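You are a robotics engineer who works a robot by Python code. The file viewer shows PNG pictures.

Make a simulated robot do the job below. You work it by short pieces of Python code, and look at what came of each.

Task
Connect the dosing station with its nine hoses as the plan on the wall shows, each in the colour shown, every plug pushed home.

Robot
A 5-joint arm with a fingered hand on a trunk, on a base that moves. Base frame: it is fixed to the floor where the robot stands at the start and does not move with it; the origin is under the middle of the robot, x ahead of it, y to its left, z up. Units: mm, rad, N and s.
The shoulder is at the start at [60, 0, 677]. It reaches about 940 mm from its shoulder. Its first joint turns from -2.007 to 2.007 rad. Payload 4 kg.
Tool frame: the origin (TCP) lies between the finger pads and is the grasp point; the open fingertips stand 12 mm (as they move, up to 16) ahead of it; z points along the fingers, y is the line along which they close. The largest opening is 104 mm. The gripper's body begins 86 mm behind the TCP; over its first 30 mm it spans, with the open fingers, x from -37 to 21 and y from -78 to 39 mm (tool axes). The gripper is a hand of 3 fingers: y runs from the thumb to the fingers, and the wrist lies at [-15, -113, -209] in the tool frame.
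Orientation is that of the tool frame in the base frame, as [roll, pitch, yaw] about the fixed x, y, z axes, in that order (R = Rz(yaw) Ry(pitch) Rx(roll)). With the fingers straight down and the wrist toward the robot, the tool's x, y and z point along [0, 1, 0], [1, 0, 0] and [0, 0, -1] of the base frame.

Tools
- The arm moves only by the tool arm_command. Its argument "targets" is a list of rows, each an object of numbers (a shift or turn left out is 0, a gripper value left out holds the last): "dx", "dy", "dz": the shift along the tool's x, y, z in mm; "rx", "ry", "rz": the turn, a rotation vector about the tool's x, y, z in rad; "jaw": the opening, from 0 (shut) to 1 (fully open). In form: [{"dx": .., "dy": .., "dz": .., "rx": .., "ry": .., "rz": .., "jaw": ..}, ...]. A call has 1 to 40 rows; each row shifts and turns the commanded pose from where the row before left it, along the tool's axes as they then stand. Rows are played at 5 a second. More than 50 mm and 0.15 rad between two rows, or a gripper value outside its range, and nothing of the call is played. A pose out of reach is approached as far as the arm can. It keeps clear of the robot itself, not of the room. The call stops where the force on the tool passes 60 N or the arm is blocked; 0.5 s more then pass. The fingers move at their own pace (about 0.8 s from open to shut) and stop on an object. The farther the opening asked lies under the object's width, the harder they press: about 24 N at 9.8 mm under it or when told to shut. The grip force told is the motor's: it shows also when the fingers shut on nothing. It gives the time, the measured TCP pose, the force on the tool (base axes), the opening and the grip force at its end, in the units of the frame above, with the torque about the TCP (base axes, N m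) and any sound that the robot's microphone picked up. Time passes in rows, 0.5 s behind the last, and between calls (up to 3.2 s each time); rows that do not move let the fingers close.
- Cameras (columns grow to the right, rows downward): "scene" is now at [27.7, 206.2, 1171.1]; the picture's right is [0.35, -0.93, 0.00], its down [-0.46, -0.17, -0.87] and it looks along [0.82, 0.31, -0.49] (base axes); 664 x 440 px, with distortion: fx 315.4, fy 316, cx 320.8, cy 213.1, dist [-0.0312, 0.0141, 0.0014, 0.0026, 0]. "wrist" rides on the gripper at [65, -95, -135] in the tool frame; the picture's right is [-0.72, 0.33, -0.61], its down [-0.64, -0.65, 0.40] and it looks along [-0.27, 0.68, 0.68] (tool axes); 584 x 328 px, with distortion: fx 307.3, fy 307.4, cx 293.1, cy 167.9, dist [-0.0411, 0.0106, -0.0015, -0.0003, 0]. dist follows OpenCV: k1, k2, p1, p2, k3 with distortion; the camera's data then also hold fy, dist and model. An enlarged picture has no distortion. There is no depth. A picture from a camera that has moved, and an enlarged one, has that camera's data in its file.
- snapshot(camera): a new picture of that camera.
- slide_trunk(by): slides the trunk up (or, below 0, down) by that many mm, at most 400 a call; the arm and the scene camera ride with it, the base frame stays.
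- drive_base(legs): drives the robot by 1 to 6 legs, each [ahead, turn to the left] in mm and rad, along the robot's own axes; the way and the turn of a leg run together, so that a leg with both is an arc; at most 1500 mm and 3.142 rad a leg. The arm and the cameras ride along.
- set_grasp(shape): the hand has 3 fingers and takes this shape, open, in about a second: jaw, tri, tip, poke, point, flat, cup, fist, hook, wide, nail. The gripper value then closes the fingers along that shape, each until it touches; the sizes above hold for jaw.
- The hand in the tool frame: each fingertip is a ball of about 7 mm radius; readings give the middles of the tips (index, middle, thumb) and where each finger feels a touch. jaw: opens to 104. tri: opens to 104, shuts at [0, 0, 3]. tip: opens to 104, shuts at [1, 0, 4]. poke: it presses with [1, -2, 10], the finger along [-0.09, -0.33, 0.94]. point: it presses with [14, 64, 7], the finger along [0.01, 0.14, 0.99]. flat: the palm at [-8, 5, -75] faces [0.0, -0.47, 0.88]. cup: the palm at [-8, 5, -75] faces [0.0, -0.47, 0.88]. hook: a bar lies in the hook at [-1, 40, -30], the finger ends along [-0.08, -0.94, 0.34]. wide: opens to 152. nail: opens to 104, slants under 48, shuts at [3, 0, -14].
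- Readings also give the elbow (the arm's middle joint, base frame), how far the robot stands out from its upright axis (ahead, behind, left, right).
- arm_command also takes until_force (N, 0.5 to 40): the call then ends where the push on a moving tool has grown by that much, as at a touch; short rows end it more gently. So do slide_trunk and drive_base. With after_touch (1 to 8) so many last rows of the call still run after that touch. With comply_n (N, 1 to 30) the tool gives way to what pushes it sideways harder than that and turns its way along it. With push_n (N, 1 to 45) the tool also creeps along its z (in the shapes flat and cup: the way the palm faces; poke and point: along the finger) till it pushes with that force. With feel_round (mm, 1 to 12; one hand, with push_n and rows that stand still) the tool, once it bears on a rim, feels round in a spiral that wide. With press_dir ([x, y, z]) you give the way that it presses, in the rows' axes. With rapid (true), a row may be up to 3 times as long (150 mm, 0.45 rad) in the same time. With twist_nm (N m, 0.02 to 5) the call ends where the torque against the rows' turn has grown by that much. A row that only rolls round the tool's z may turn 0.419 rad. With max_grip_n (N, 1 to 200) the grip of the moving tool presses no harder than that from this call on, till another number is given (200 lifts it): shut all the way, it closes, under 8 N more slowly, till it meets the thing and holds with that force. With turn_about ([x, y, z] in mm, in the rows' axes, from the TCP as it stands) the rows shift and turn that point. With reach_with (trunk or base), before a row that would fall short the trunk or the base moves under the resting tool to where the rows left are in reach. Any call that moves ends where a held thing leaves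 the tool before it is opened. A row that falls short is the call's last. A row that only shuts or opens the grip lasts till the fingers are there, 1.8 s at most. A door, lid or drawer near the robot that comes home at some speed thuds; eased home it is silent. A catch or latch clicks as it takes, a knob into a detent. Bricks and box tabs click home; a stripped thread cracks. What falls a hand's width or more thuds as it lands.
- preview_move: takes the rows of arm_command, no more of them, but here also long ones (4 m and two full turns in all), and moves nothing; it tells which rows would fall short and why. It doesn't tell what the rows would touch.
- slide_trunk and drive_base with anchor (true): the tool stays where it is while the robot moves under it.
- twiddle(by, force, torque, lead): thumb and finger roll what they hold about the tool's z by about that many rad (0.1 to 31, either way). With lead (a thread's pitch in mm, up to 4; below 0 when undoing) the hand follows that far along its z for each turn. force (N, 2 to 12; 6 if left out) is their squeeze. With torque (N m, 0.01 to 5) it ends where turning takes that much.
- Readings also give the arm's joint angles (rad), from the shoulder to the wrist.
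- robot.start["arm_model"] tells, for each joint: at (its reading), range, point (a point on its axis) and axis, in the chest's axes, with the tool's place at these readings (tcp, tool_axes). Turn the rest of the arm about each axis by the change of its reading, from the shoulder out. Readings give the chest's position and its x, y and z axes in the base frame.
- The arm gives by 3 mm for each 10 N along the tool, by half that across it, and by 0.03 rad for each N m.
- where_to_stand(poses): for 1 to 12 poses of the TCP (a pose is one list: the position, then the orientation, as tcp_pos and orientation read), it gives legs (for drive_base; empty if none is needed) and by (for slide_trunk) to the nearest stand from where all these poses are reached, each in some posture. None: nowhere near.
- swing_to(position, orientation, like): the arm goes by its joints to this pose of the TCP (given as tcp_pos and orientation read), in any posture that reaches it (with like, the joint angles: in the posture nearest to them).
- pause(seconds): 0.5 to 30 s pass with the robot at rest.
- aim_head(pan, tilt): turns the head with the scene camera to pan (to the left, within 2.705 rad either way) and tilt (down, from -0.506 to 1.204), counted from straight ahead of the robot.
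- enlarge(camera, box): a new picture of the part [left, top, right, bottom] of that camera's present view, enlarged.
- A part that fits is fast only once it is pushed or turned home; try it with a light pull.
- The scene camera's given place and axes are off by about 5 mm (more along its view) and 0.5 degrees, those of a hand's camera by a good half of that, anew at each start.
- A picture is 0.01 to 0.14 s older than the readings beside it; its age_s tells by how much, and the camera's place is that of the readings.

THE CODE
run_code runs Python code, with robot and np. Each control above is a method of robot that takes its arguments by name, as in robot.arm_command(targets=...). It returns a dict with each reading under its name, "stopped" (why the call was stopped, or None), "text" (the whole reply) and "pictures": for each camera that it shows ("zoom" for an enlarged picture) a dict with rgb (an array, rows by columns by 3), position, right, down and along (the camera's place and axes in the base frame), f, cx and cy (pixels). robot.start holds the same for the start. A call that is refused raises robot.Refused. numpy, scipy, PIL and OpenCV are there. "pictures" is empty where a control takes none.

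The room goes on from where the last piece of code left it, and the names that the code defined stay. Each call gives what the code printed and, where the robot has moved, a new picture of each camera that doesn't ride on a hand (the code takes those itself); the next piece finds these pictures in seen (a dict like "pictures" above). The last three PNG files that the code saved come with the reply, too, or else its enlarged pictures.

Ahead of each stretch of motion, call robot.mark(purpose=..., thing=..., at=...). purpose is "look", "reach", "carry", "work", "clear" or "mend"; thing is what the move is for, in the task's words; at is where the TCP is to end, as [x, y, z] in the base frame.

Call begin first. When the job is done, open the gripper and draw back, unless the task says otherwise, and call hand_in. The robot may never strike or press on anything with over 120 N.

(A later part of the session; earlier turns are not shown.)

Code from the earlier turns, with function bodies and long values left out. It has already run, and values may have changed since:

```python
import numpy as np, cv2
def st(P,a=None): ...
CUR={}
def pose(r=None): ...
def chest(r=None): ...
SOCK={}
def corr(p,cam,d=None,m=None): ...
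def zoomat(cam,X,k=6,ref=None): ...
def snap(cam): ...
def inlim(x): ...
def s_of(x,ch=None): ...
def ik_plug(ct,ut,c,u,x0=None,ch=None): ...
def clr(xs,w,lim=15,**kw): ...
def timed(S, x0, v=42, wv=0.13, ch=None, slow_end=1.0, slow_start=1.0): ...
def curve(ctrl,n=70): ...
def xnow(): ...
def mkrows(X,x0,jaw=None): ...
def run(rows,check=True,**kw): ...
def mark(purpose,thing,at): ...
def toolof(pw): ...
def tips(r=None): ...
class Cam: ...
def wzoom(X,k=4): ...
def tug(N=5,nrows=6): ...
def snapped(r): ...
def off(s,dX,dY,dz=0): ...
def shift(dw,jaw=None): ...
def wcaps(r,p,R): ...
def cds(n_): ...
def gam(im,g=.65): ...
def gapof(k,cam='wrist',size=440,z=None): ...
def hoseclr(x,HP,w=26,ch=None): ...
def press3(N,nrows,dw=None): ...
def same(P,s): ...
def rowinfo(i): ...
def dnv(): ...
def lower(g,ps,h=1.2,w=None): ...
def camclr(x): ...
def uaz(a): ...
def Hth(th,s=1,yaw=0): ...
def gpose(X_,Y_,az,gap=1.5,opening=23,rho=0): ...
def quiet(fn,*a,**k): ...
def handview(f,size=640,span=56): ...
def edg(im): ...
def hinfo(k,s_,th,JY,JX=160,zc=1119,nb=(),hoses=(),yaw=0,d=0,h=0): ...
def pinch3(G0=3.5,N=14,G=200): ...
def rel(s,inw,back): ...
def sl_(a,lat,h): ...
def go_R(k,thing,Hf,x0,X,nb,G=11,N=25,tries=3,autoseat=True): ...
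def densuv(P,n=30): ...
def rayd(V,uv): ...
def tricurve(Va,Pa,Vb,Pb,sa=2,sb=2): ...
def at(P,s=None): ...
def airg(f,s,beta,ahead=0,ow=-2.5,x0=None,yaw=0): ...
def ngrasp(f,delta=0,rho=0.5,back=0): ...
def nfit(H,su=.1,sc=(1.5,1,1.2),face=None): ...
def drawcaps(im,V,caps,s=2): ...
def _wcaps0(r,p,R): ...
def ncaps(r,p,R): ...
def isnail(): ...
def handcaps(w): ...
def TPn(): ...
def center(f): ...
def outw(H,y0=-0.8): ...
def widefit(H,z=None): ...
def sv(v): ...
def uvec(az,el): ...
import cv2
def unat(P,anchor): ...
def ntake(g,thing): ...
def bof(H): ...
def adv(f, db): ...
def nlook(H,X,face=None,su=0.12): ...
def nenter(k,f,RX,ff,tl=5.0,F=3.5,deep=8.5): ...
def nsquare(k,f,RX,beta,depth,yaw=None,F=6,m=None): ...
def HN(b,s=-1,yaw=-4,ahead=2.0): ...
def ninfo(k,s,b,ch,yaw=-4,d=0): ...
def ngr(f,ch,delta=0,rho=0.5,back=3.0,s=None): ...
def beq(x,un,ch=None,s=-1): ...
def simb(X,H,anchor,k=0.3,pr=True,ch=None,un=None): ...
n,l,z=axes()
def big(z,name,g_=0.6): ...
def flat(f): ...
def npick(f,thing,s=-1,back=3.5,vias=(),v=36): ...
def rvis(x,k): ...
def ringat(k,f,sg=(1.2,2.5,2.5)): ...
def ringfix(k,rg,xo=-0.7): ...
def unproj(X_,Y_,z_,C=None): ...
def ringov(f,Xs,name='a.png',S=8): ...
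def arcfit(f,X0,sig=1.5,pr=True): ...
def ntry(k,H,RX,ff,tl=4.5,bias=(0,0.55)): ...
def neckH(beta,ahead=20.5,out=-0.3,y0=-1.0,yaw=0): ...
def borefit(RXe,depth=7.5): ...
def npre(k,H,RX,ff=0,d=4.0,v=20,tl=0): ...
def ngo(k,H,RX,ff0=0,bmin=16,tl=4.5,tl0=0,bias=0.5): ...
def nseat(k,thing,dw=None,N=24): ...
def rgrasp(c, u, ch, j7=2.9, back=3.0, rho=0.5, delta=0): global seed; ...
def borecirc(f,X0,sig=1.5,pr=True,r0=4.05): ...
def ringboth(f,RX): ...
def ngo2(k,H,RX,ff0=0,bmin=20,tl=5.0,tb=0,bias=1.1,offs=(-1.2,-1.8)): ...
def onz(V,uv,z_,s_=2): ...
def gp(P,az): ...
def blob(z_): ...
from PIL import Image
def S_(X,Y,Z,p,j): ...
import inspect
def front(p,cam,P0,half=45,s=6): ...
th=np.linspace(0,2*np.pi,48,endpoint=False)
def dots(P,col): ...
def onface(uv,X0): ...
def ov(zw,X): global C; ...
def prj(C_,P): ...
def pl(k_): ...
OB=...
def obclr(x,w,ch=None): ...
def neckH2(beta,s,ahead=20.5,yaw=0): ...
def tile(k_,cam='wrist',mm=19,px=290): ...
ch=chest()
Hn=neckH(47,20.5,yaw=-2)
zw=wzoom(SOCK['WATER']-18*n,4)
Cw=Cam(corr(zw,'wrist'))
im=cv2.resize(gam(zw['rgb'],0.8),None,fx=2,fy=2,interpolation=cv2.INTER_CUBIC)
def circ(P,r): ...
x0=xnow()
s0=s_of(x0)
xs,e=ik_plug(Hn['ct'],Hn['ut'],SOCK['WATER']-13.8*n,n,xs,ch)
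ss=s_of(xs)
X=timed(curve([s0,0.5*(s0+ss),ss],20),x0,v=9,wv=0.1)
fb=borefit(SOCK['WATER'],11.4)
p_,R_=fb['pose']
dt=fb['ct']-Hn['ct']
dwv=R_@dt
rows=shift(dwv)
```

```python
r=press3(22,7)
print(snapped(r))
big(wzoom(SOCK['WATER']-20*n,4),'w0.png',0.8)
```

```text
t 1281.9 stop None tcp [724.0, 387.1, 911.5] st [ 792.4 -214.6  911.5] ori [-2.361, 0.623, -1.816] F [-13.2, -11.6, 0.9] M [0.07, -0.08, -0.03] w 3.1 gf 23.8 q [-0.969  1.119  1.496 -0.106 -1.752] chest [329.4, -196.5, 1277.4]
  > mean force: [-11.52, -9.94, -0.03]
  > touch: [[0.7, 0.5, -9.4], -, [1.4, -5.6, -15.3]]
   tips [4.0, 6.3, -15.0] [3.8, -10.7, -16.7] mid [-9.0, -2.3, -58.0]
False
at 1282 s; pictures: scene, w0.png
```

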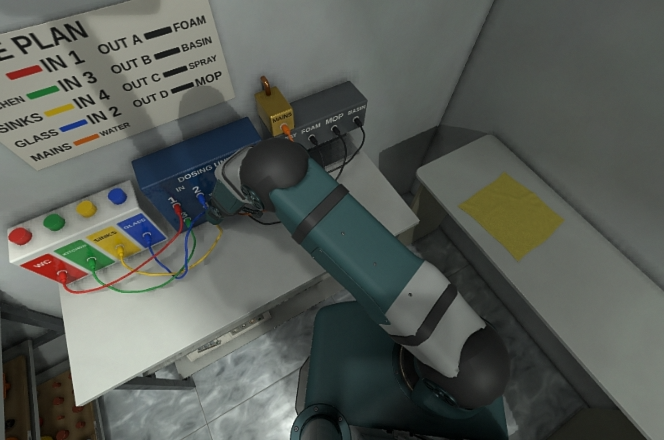

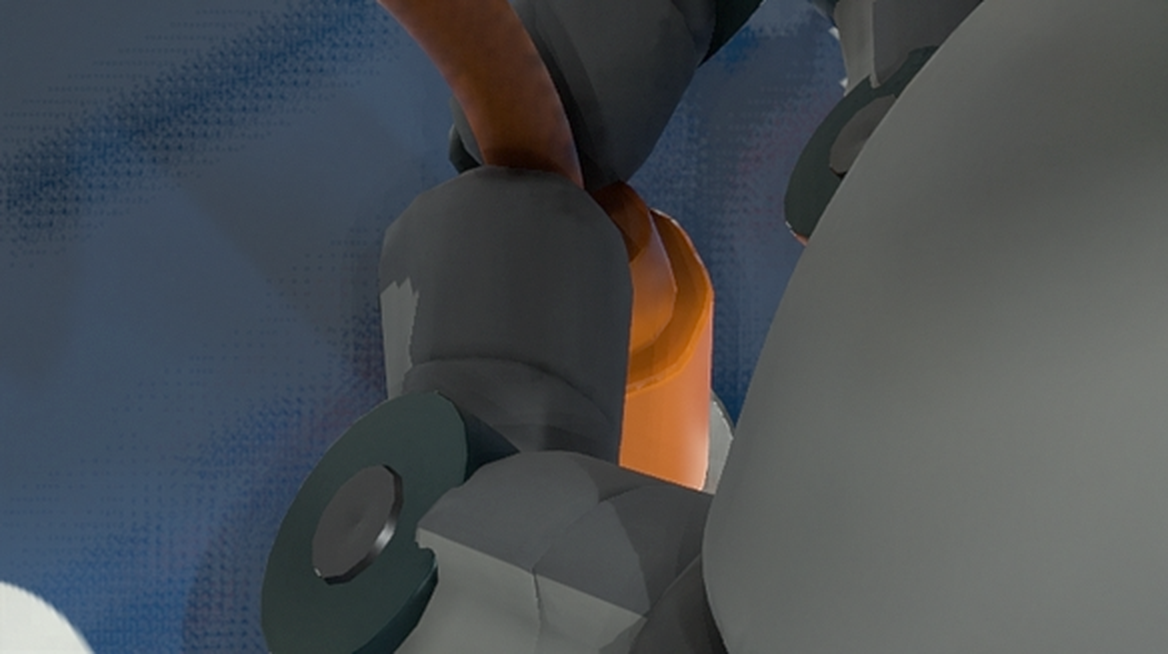

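```python
zw=wzoom(SOCK['WATER']-16*n,6)
Cw=Cam(corr(zw,'wrist'))
im=cv2.resize(gam(zw['rgb'],0.8),None,fx=2,fy=2,interpolation=cv2.INTER_CUBIC)
for P,col in [(circ(SOCK['WATER'],11.02),(0,255,255)),(circ(SOCK['WATER']-23.6*n,8.4),(0,255,0)),(circ(SOCK['WATER']-26.6*n,8.4),(0,0,255))]:
    for u_ in prj(Cw,P): cv2.circle(im,(int(2*u_[0]+1),int(2*u_[1]+1)),1,col,-1)
Image.fromarray(im).save('w.png')
print(CUR['text'][:900] if 'text' in CUR else CUR.keys())
```

```text
t: 1281.9
tcp_pos: [724.0, 387.1, 911.5]
orientation: [-2.361, 0.623, -1.816]
force: [-13.2, -11.6, 0.9]
mean force: [-11.52, -9.94, -0.03]
wrist_torque: [0.07, -0.08, -0.03]
width: 3.1
gripper_force: 23.8
shape: nail
fingertips: [[4.0, 6.3, -15.0], [-9.0, -2.3, -58.0], [3.8, -10.7, -16.7]]
touch: [[0.7, 0.5, -9.4], -, [1.4, -5.6, -15.3]]
joint angles: [-0.969, 1.119, 0.0, 1.496, 0.0, -0.106, -1.752]
elbow: [540.1, 100.6, 1395.3]
joints allow a turn about the tool's z of: [0.0, 0.0]
trunk travel left (down, up): [-791.0, 199.0]
robot x, y, heading: [330.4, -196.1, 0.128]
stands out: [481.0, 286.0, 559.0, 326.0]
chest position: [329.4, -196.5, 1277.4]
chest axes: [[0.9917, 0.1288, 0.0011], [-0.1288, 0.9917, 0.0005], [-0.0011, -0.0006, 1.0]]
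head pan, tilt: [0.11, 1.059]
at 1282 s; pictures: w.png
```

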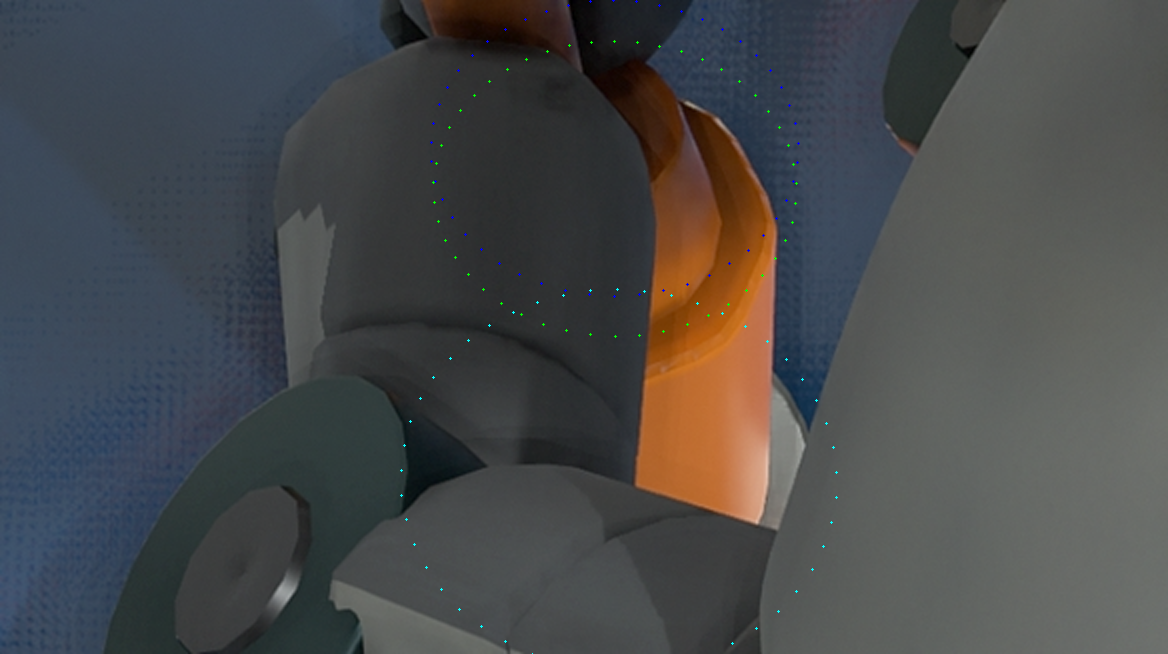

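```python
r=press3(26,5)
print(snapped(r))
big(wzoom(SOCK['WATER']-20*n,4),'w0.png',0.8)
```

```text
t 1283.2 stop None tcp [726.2, 388.2, 910.3] st [ 794.8 -215.3  910.3] ori [-2.361, 0.622, -1.819] F [-16.2, -17.6, -1.4] M [0.15, -0.16, 0.05] w 4.0 gf 23.9 q [-0.967  1.127  1.482 -0.099 -1.754] chest [329.0, -197.0, 1277.4]
  > mean force: [-15.28, -16.28, -0.54]
  > touch: [[1.1, -0.1, -11.3], -, [1.9, -6.2, -16.8]]
   tips [4.0, 6.3, -15.0] [3.8, -10.7, -16.7] mid [-9.0, -2.3, -58.0]
False
at 1283 s; pictures: scene, w0.png
```

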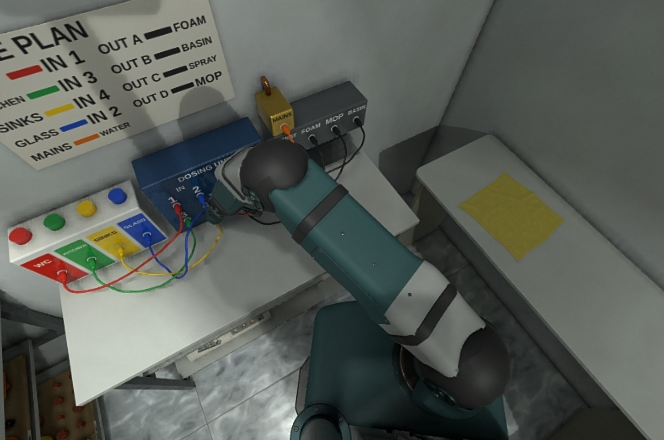

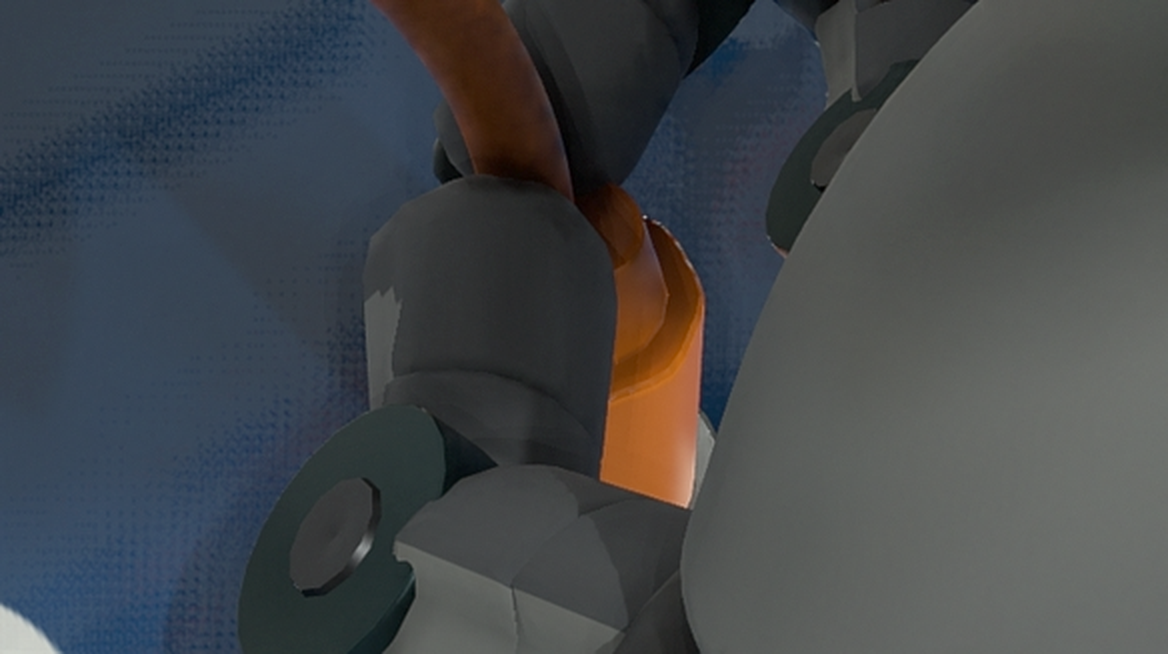

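```python
r=tug(4,8)
mark('clear','orange plug at WATER',pose()[0])
run([dict(jaw=0.24)],False)
fb=borefit(SOCK['WATER'],13.0)
big(fb['raw'],'w.png',0.8)
```

```text
t 1285.3 stop None tcp [719.7, 384.8, 912.8] st [ 787.7 -213.4  912.8] ori [-2.366, 0.628, -1.822] F [1.9, 1.9, -0.8] M [-0.06, 0.03, -0.05] w 0.1 gf 12.6 q [-0.972  1.101  1.531 -0.131 -1.747] chest [330.3, -194.8, 1279.0]
  > mean force: [-0.85, -0.21, -0.3]
  > touch: [[0.0, 0.1, -6.8], -, [0.0, -6.4, -8.2]]
   tips [3.9, 4.1, -12.7] [2.5, -10.9, -15.1] mid [-9.2, -2.8, -54.1]
    pull 2.7
t 1286.3 stop None tcp [719.2, 385.0, 913.9] st [ 787.5 -212.9  913.9] ori [-2.366, 0.63, -1.819] F [0.0, 0.0, 0.0] M [0.0, -0.01, -0.01] w 25.3 gf 0.1 q [-0.974  1.098  1.536 -0.133 -1.747] chest [329.3, -194.5, 1278.3]
  > mean force: [0.92, 1.18, -0.95]
   arc [0.33 0.65] 21 of 22 (np.float64(2.0), np.float64(82.0))
   out 0.51 ahead 25.20 beta 46.7 yaw 0.7 az 2.4 el -1.2 [67] 0.97 tip-ring [10.7 -0.2  1. ]
   slid 1.5 out 0.38 ahead 24.73 beta 46.7 yaw 0.7 y -1.1 [12.   0.3  0.3]
at 1286 s; pictures: scene, w.png
```

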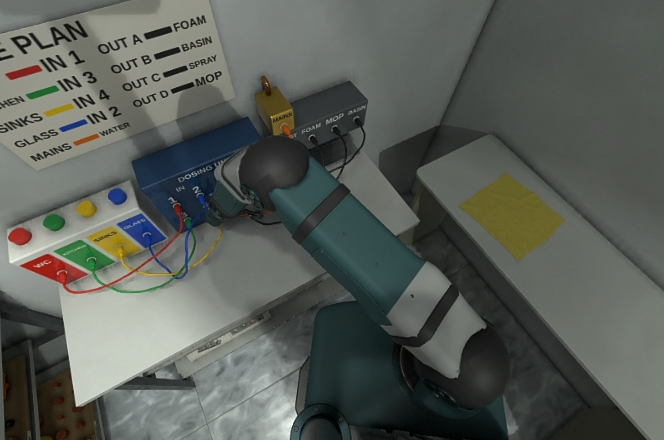

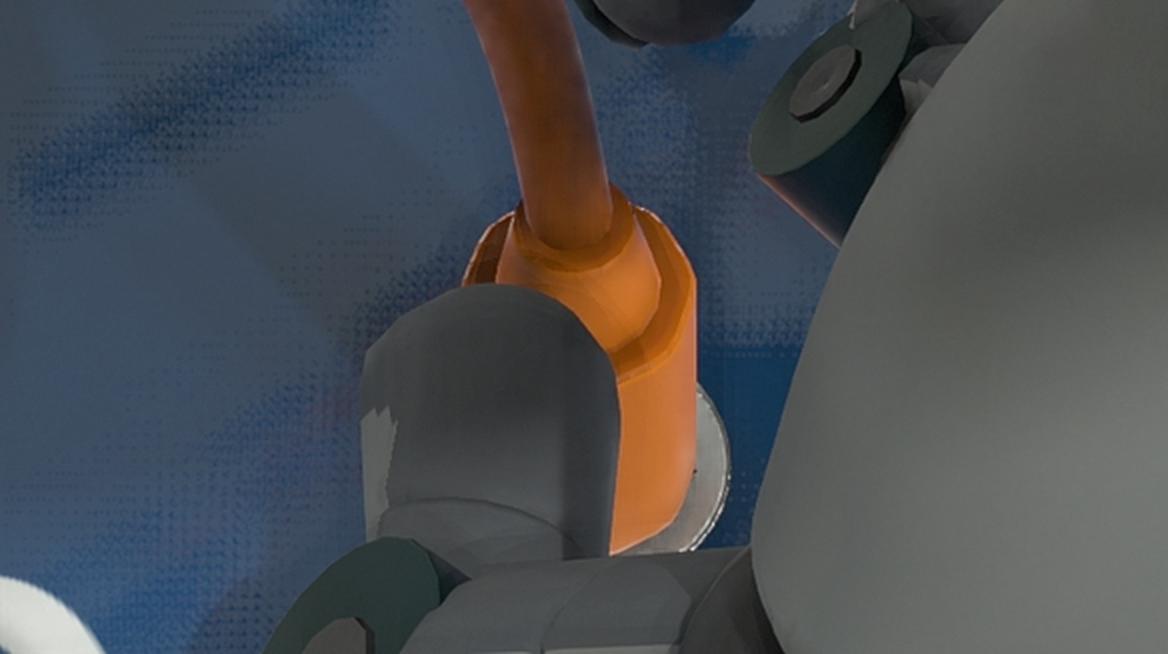

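```python
g_=gapof('WATER','wrist')
zw=wzoom(SOCK['WATER']-12*n,5)
Cw=Cam(corr(zw,'wrist'))
Xr=fb['ring']['X']; print(st(Xr-SOCK['WATER']).round(2))
im=cv2.resize(gam(zw['rgb'],0.8),None,fx=2,fy=2,interpolation=cv2.INTER_CUBIC)
for P,col in [(circ(Xr,11.02),(0,255,255)),(circ(Xr-23.6*n,8.4),(0,255,0)),(circ(Xr-0.0*n,8.4),(255,0,255))]:
    for u_ in prj(Cw,P): cv2.circle(im,(int(2*u_[0]+1),int(2*u_[1]+1)),1,col,-1)
Image.fromarray(im).save('w.png')
# neighbour C for comparison
zc=wzoom(SOCK['C']-12*n,5); Cc=Cam(corr(zc,'wrist'))
im=cv2.resize(gam(zc['rgb'],0.6),None,fx=2,fy=2,interpolation=cv2.INTER_CUBIC)
Xc=SOCK['C']+(Xr-SOCK['WATER'])
for P,col in [(circ(Xc,11.02),(0,255,255)),(circ(Xc-23.6*n,8.4),(0,255,0)),(circ(Xc-0.0*n,8.4),(255,0,255))]:
    for u_ in prj(Cc,P): cv2.circle(im,(int(2*u_[0]+1),int(2*u_[1]+1)),1,col,-1)
Image.fromarray(im).save('c.png')
```

```text
WATER gap to SOCK -0.0 to ring -0.1 [65] 0.94 ring [-0.1  0.7 -0.2] 2 3
[0.   0.33 0.65]
at 1286 s; pictures: w.png, c.png
```

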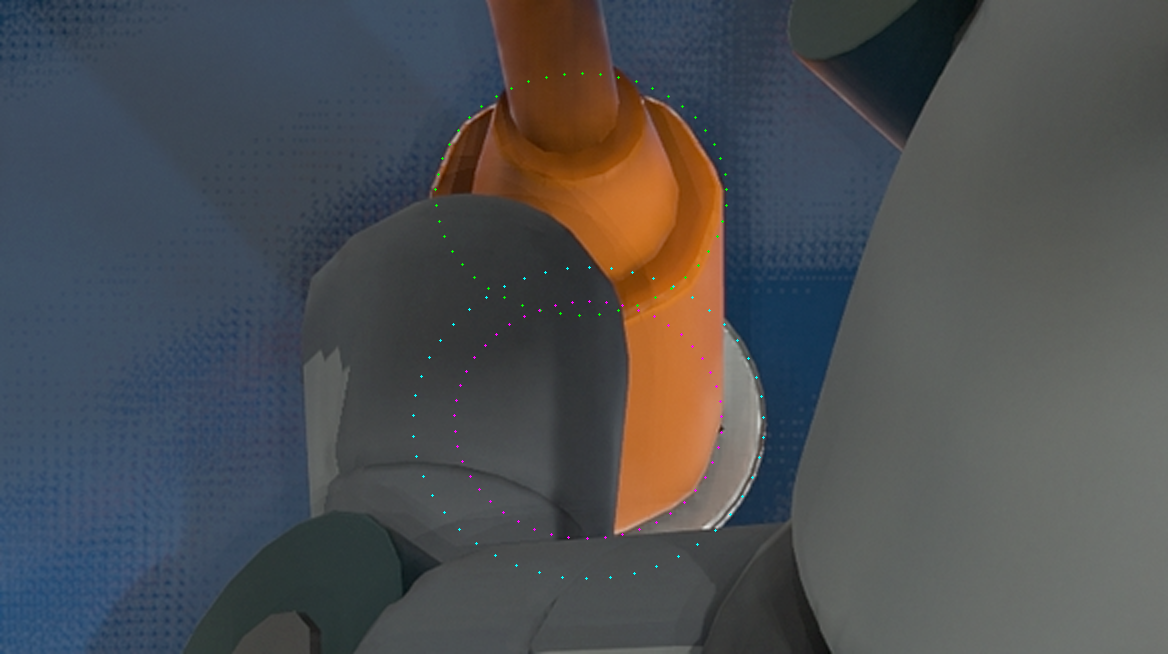

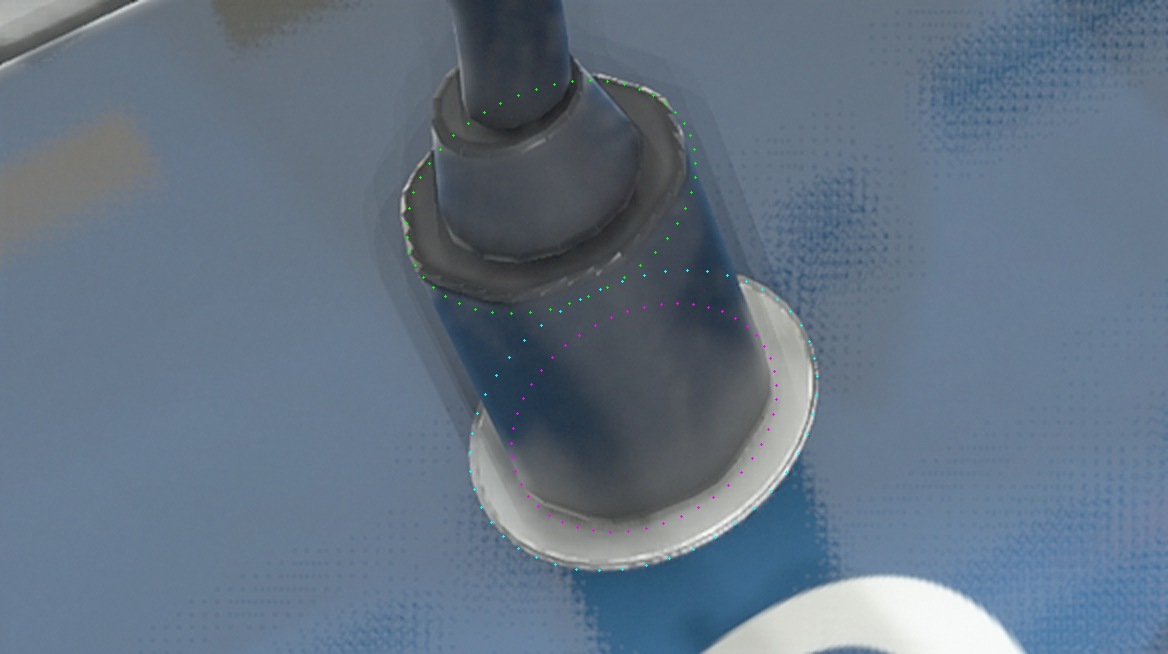

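```python
x0=xnow(); s0=s_of(x0); ch=chest()
d=np.array([-30,5,50.])
ctrl=[s0,off(s0,*(0.6*d)),off(s0,*(1.6*d)),S_(690,-225,1075,2.5,-1.75),S_(590,-390,1110,2.5,-1.6),S_(480,-600,1080,2.5,-1.4)]
X=timed(curve(ctrl,90),x0,v=42,wv=0.12)
print(len(X),clr(X,25,25),all(inlim(x) for x in X))
o={}
for i,x in enumerate(X):
    for k_,v in obclr(x,25).items():
        if v[0]<o.get(k_,(99,))[0]: o[k_]=(v[0],v[1],i)
print(o)
for x in X: 
    s_=s_of(x); print(st(s_[:3]).round(0),s_[3:].round(2),x.round(2))
pv=robot.preview_move(targets=mkrows(X,x0)); print(pv['text'][:400])
```

```text
19 {'plug WATER': (7.7, 'tip', 0), 'plug A': (6.6, 'tprox', 0), 'plug 2': (23.2, 'm1', 1)} False
{'pA': (6.2, 'tprox', 0), 'hB': (7.4, 'palm', 0), 'hA': (8.9, 'tprox', 0), 'hO': (8.6, 'tip', 0)}
[ 783. -212.  920.] [ 2.5  -1.75] [-0.98  1.08  1.56 -0.14 -1.75]
[ 773. -211.  937.] [ 2.5  -1.75] [-0.98  1.02  1.62 -0.14 -1.75]
[ 757. -208.  964.] [ 2.5  -1.75] [-1.    0.93  1.71 -0.14 -1.75]
[ 736. -208.  999.] [ 2.5  -1.75] [-1.01  0.81  1.82 -0.13 -1.75]
[ 715. -215. 1034.] [ 2.5  -1.75] [-1.01  0.69  1.92 -0.12 -1.75]
[ 692. -233. 1062.] [ 2.5  -1.74] [-1.    0.57  2.03 -0.11 -1.74]
[ 669. -263. 1079.] [ 2.5  -1.71] [-0.96  0.48  2.14 -0.12 -1.71]
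[ 646. -297. 1090.] [ 2.5  -1.68] [-0.91  0.39  2.24 -0.14 -1.68]
[ 625. -332. 1096.] [ 2.5  -1.65] [-0.85  0.33  2.33 -0.15 -1.65]
[ 605. -368. 1099.] [ 2.5  -1.62] [-0.78  0.27  2.4  -0.18 -1.62]
[ 584. -405. 1099.] [ 2.5  -1.58] [-0.7   0.23  2.47 -0.2  -1.58]
[ 564. -441. 1097.] [ 2.5  -1.55] [-0.62  0.2   2.53 -0.22 -1.55]
[ 545. -476. 1095.] [ 2.5  -1.52] [-0.53  0.18  2.57 -0.24 -1.52]
[ 528. -510. 1091.] [ 2.5  -1.49] [-0.43  0.17  2.59 -0.26 -1.49]
[ 511. -541. 1088.] [ 2.5  -1.46] [-0.34  0.17  2.61 -0.28 -1.46]
[ 498. -566. 1085.] [ 2.5  -1.43] [-0.27  0.18  2.61 -0.29 -1.43]
[ 488. -584. 1082.] [ 2.5  -1.42] [-0.21  0.19  2.61 -0.3  -1.42]
[ 482. -596. 1081.] [ 2.5 -1.4] [-0.18  0.2   2.61 -0.31 -1.4 ]
[ 480. -600. 1080.] [ 2.5 -1.4] [-0.16  0.2   2.61 -0.31 -1.4 ]
would fall short: row 14, 15 (row 14: joint 3 at its end (1 is at the shoulder); short by 37.0 mm and 0.122 rad; the last pose is in reach with the trunk moved by -100.0 mm; with reach_with the robot looks for a place from which the rows are in reach)
fingertips at the last pose, as now bent (base frame): [[755.0, -84.0, 1081.0], [740.0, -88.0, 1121.0], [745.0, -120.0, 1099.0]]
at 1286 s; pictures: scene
```

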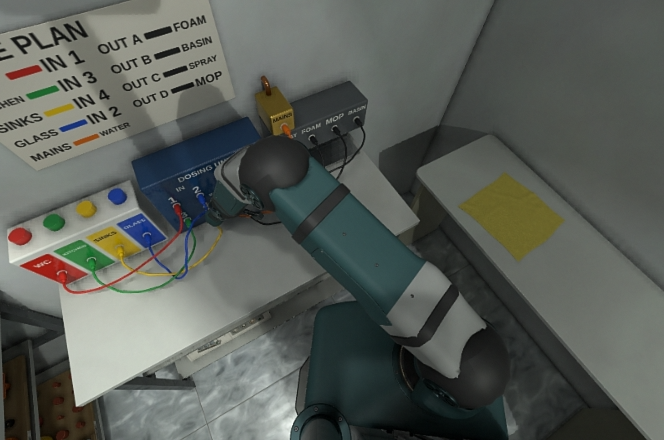

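```python
ctrl=[s0,off(s0,*(0.6*d)),off(s0,*(1.6*d)),S_(690,-222,1070,2.52,-1.75),S_(625,-290,1095,2.58,-1.7),S_(585,-385,1085,2.62,-1.62)]
X=timed(curve(ctrl,90),x0,v=42,wv=0.12)
print(len(X),clr(X,25,25),all(inlim(x) for x in X))
o={}
for i,x in enumerate(X):
    for k_,v in obclr(x,25).items():
        if v[0]<o.get(k_,(99,))[0]: o[k_]=(v[0],v[1],i)
print(o)
for x in X[5:]: 
    s_=s_of(x); print(st(s_[:3]).round(0),s_[3:].round(2),x.round(2),min(hoseclr(x,HP,100,ch)[0][0] for HP,_ in OB.values()))
pv=robot.preview_move(targets=mkrows(X,x0)); print(pv['text'][:200])
T=[]
for k_ in ['WC','KITCHEN','SINKS','GLASS','MAINS','FOAM','MOP','BASIN']:
    gapof(k_,'scene'); T.append(tile(k_,'scene',mm=24))
Image.fromarray(np.vstack([np.hstack(T[i:i+4]) for i in (0,4)])).save('cmp.png')
```

```text
13 {'plug WATER': (7.7, 'tip', 0), 'plug A': (6.6, 'tprox', 0), 'plug 2': (23.2, 'm1', 1)} True
{'pA': (6.2, 'tprox', 0), 'hB': (7.4, 'palm', 0), 'hA': (8.9, 'tprox', 0), 'hO': (8.6, 'tip', 0)}
[ 690. -227. 1062.] [ 2.52 -1.74] [-1.01  0.58  2.02 -0.07 -1.74] 101.1
[ 662. -251. 1080.] [ 2.55 -1.73] [-0.99  0.47  2.12 -0.05 -1.73] 137.0
[ 637. -283. 1088.] [ 2.57 -1.7 ] [-0.94  0.39  2.22 -0.04 -1.7 ] 133.6
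[ 617. -317. 1089.] [ 2.59 -1.68] [-0.89  0.34  2.29 -0.04 -1.68] 130.7
[ 602. -346. 1088.] [ 2.6  -1.65] [-0.83  0.31  2.34 -0.04 -1.65] 131.6
[ 593. -367. 1087.] [ 2.61 -1.64] [-0.79  0.29  2.37 -0.05 -1.64] 126.7
[ 587. -380. 1086.] [ 2.62 -1.62] [-0.76  0.28  2.39 -0.05 -1.62] 122.7
[ 585. -385. 1085.] [ 2.62 -1.62] [-0.75  0.28  2.39 -0.05 -1.62] 121.2
every row is in reach
fingertips at the last pose, as now bent (base frame): [[668.0, 134.0, 1083.0], [659.0, 128.0, 1124.0], [686.0, 105.0, 1106.0]]
WC gap to SOCK -1.2 to ring -0.6 [87] 0.9 ring [ 0.6 -0.6  0.6] 64 64
KITCHEN gap to SOCK -1.1 to ring -0.6 [86] 0.89 ring [ 0.5 -0.5  0.8] 63 63
SINKS gap to SOCK -0.8 to ring -0.3 [80] 0.82 ring [ 0.5 -0.5  0.7] 58 64
GLASS gap to SOCK 0.1 to ring 0.6 [86] 0.87 ring [ 0.5 -0.3  0.5] 63 63
MAINS gap to SOCK 0.5 to ring 0.7 [109] 0.96 ring [ 0.2 -0.2  0.2] 63 63
FOAM gap to SOCK 0.6 to ring 0.8 [92] 0.93 ring [0.3 0.1 0.4] 63 63
MOP gap to SOCK 1.0 to ring 1.2 [98] 0.99 ring [0.2 0.1 0.5] 63 63
BASIN gap to SOCK 0.9 to ring 1.1 [112] 0.98 ring [0.2 0.3 0.1] 63 63
at 1286 s; pictures: scene, cmp.png
```

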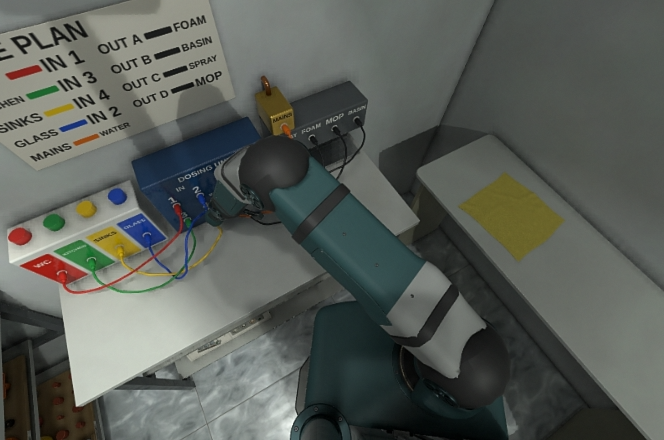

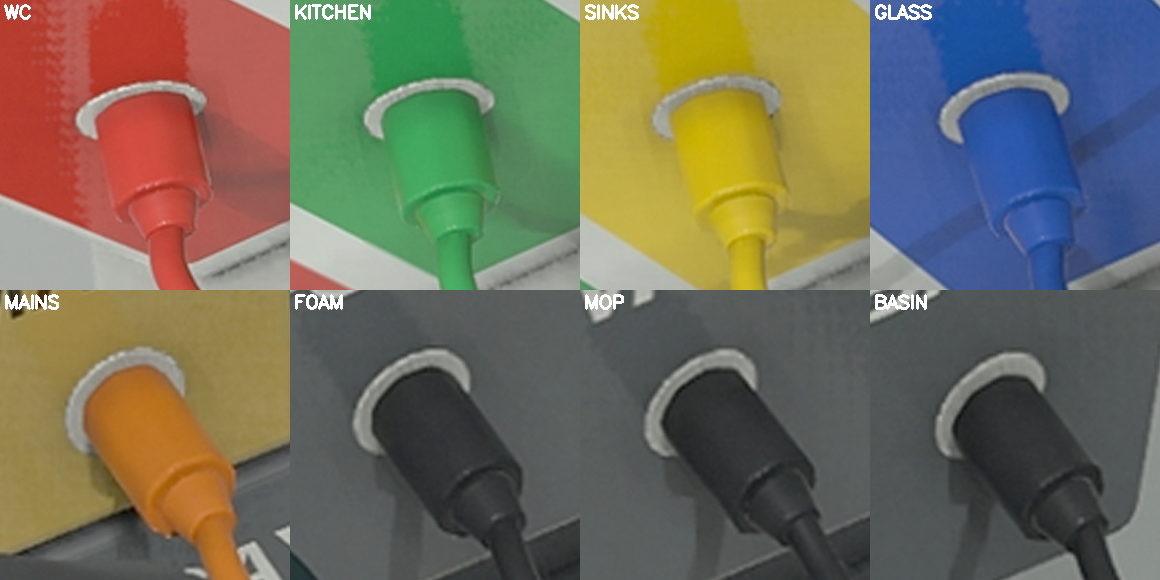

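```python
robot.pause(seconds=12)
g_=gapof('WATER','wrist')
zw=wzoom(SOCK['WATER']-12*n,5)
Cw=Cam(corr(zw,'wrist'))
im=cv2.resize(gam(zw['rgb'],0.8),None,fx=2,fy=2,interpolation=cv2.INTER_CUBIC)
for P,col in [(circ(Xr,11.02),(0,255,255)),(circ(Xr-23.6*n,8.4),(0,255,0)),(circ(Xr-0.0*n,8.4),(255,0,255))]:
    for u_ in prj(Cw,P): cv2.circle(im,(int(2*u_[0]+1),int(2*u_[1]+1)),1,col,-1)
Image.fromarray(im).save('w.png')
```

```text
WATER gap to SOCK -0.1 to ring -0.2 [64] 0.94 ring [-0.1  0.6 -0.2] 2 3
at 1298 s; pictures: scene, w.png
```

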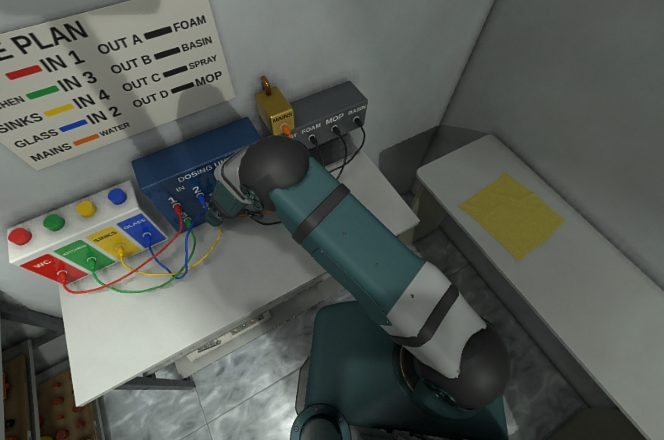

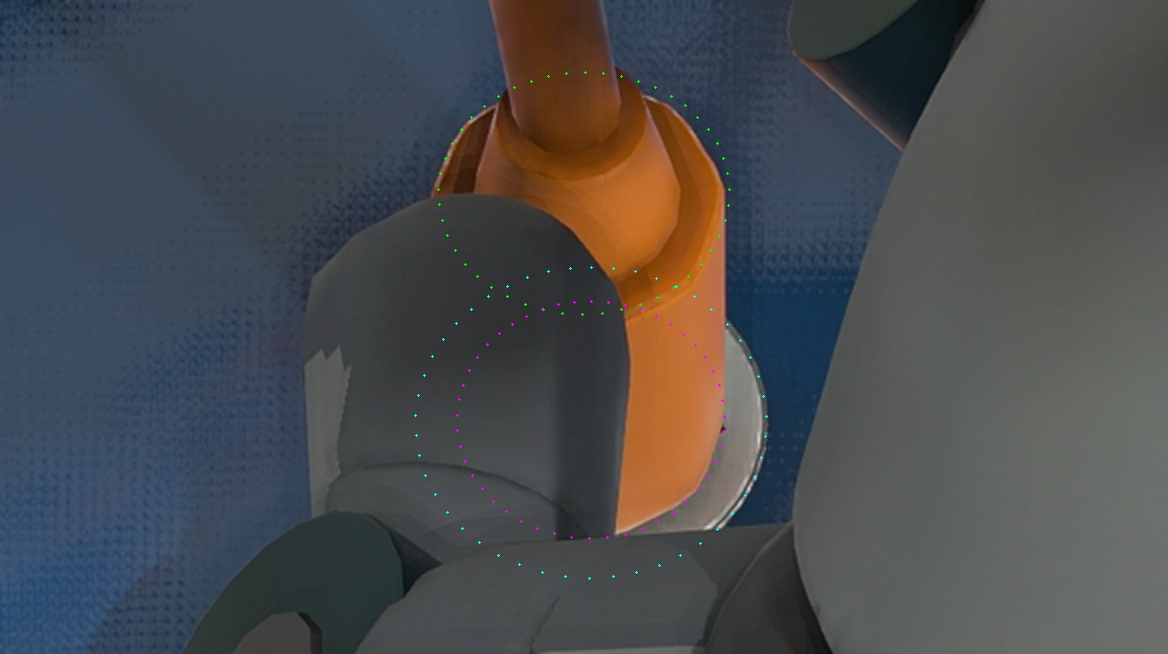

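```python
rows=mkrows(X,x0)
for i,r_ in enumerate(rows):
    if i>=6: r_['jaw']=min(1.0,0.24+0.2*(i-5))
mark('clear','orange plug at WATER',ctrl[-1][:3])
run(rows,False)
ps=snap('scene'); pw=snap('wrist')
Image.fromarray(ps['rgb']).resize((1328,880),Image.LANCZOS).save('s.png')
Image.fromarray(pw['rgb']).resize((1168,656),Image.LANCZOS).save('w.png')
```

```text
t 1301.3 stop None tcp [689.8, 121.6, 1083.0] st [ 585.5 -384.5 1083. ] ori [-2.466, 0.523, -2.202] F [-0.9, -0.4, 0.5] M [0.02, -0.01, 0.0] w 100.6 gf 0.0 q [-0.75   0.278  2.395 -0.052 -1.621] chest [329.3, -194.7, 1278.3]
at 1301 s; pictures: scene, s.png, w.png
```

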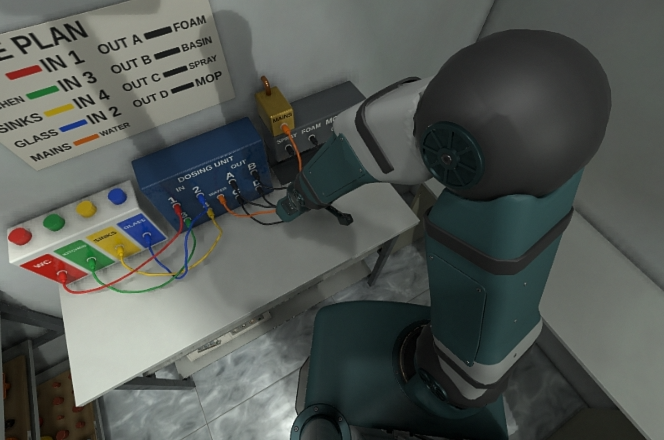

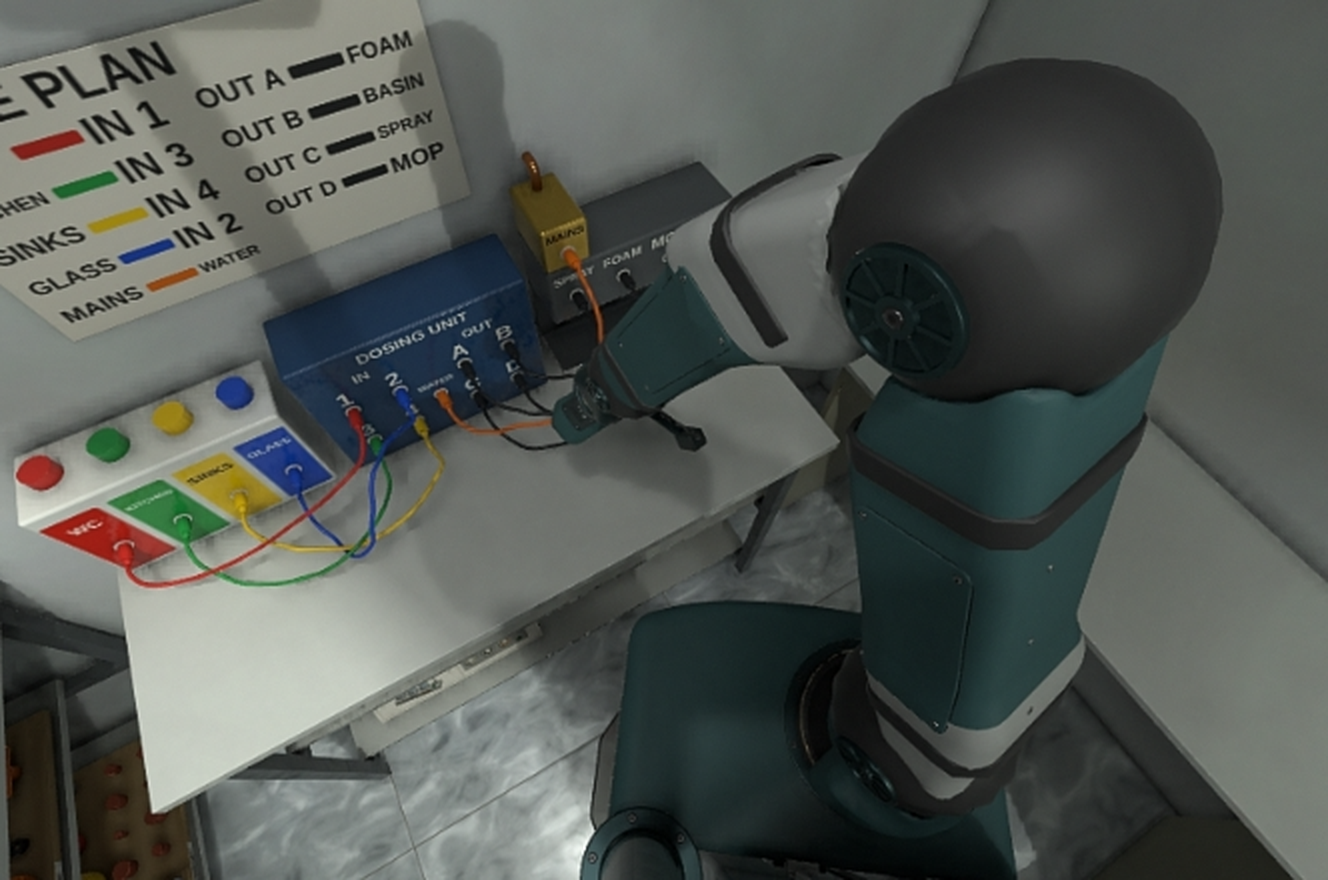

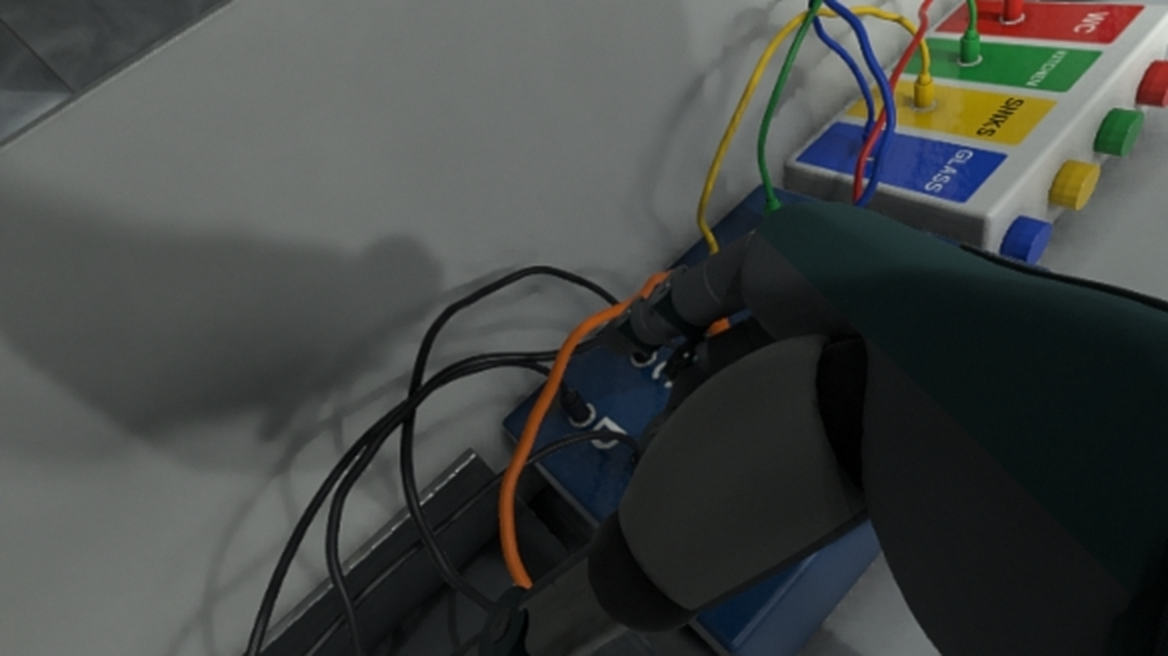

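```python
T=[]
for k_ in ['1','2','3','4','WATER','A','B','C','D','MAINS','SPRAY','FOAM']:
    gapof(k_,'scene'); T.append(tile(k_,'scene',mm=24))
T2=[tile(k_,'wrist',mm=24) for k_ in ['WC','KITCHEN','SINKS','GLASS']]
Image.fromarray(np.vstack([np.hstack(T[i:i+4]) for i in (0,4,8)]+[np.hstack(T2)])).save('cmp.png')
zs=zoomat('scene',SOCK['WATER']-60*n,2.6); big(zs,'s.png',0.8)
```

```text
1 gap to SOCK 0.7 to ring 0.8 [104] 0.97 ring [ 0.2 -0.3  0.6] 63 63
2 gap to SOCK 0.4 to ring 0.7 [98] 0.99 ring [ 0.3 -0.2  0.5] 63 63
3 gap to SOCK -0.2 to ring 0.2 [78] 0.79 ring [ 0.4 -0.3  0.8] 63 63
4 gap to SOCK 0.8 to ring 1.2 [96] 0.95 ring [ 0.4 -0.2  0.7] 37 63
WATER gap to SOCK 0.0 to ring 0.4 [93] 0.95 ring [ 0.4 -0.1  0.7] 62 63
A gap to SOCK 1.1 to ring 1.4 [96] 0.97 ring [ 0.3 -0.2  0.5] 63 63
B gap to SOCK 0.4 to ring 0.7 [103] 0.96 ring [0.3 0.  0.6] 63 63
C gap to SOCK -0.3 to ring 0.0 [87] 0.88 ring [ 0.4 -0.2  0.8] 46 64
D gap to SOCK -0.3 to ring 0.1 [94] 0.95 ring [0.4 0.1 0.5] 64 64
MAINS gap to SOCK 0.5 to ring 0.7 [108] 0.96 ring [ 0.2 -0.   0.2] 63 63
SPRAY gap to SOCK 0.5 to ring 0.7 [98] 0.99 ring [0.2 0.2 0.4] 63 63
FOAM gap to SOCK 0.5 to ring 0.8 [93] 0.94 ring [0.3 0.1 0.4] 63 63
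at 1301 s; pictures: cmp.png, s.png
```

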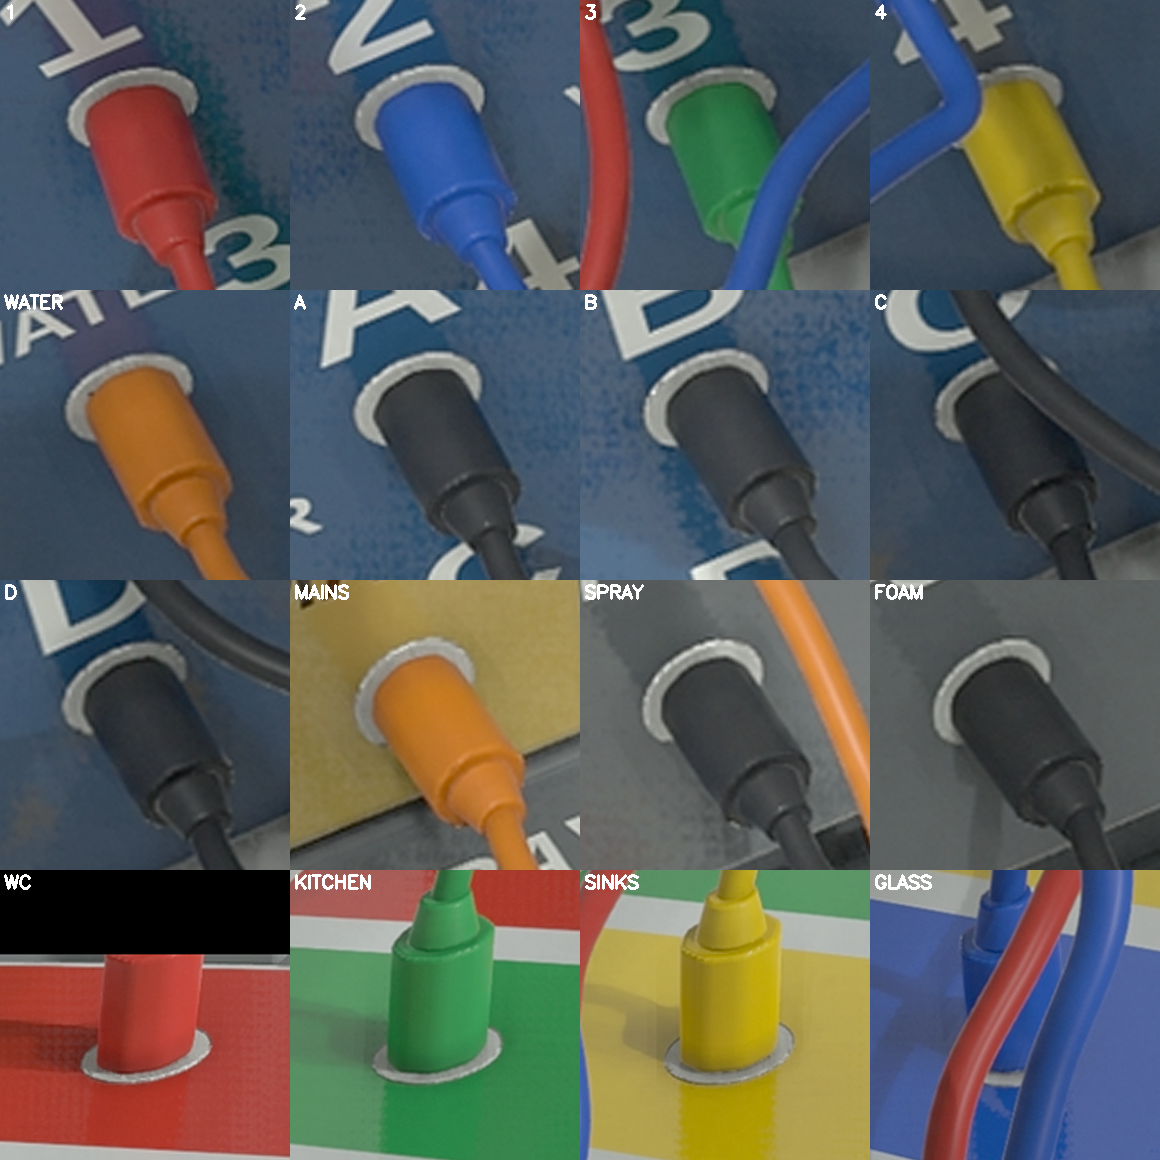

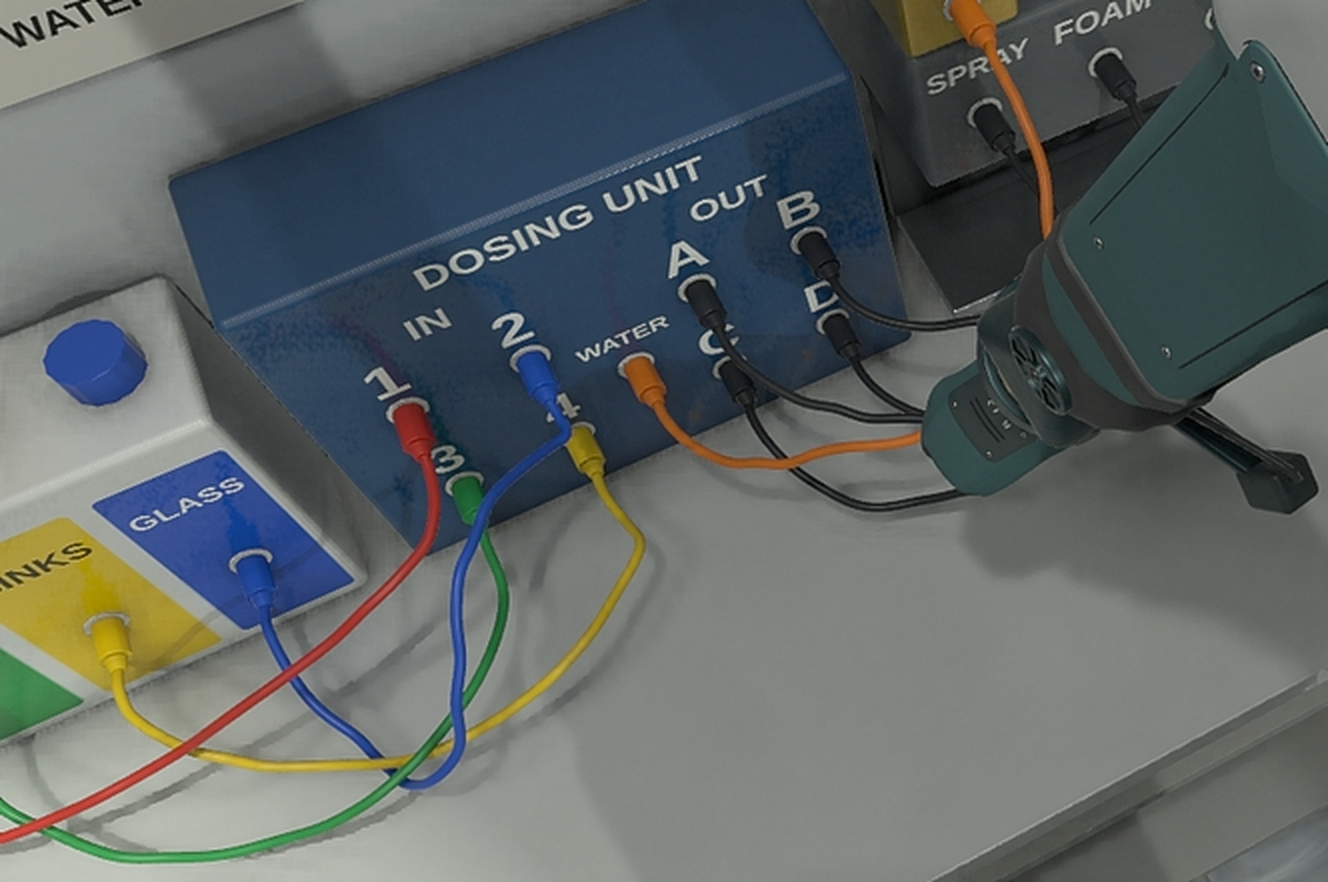

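Request:
hand_in()

```text
Handed in.
```

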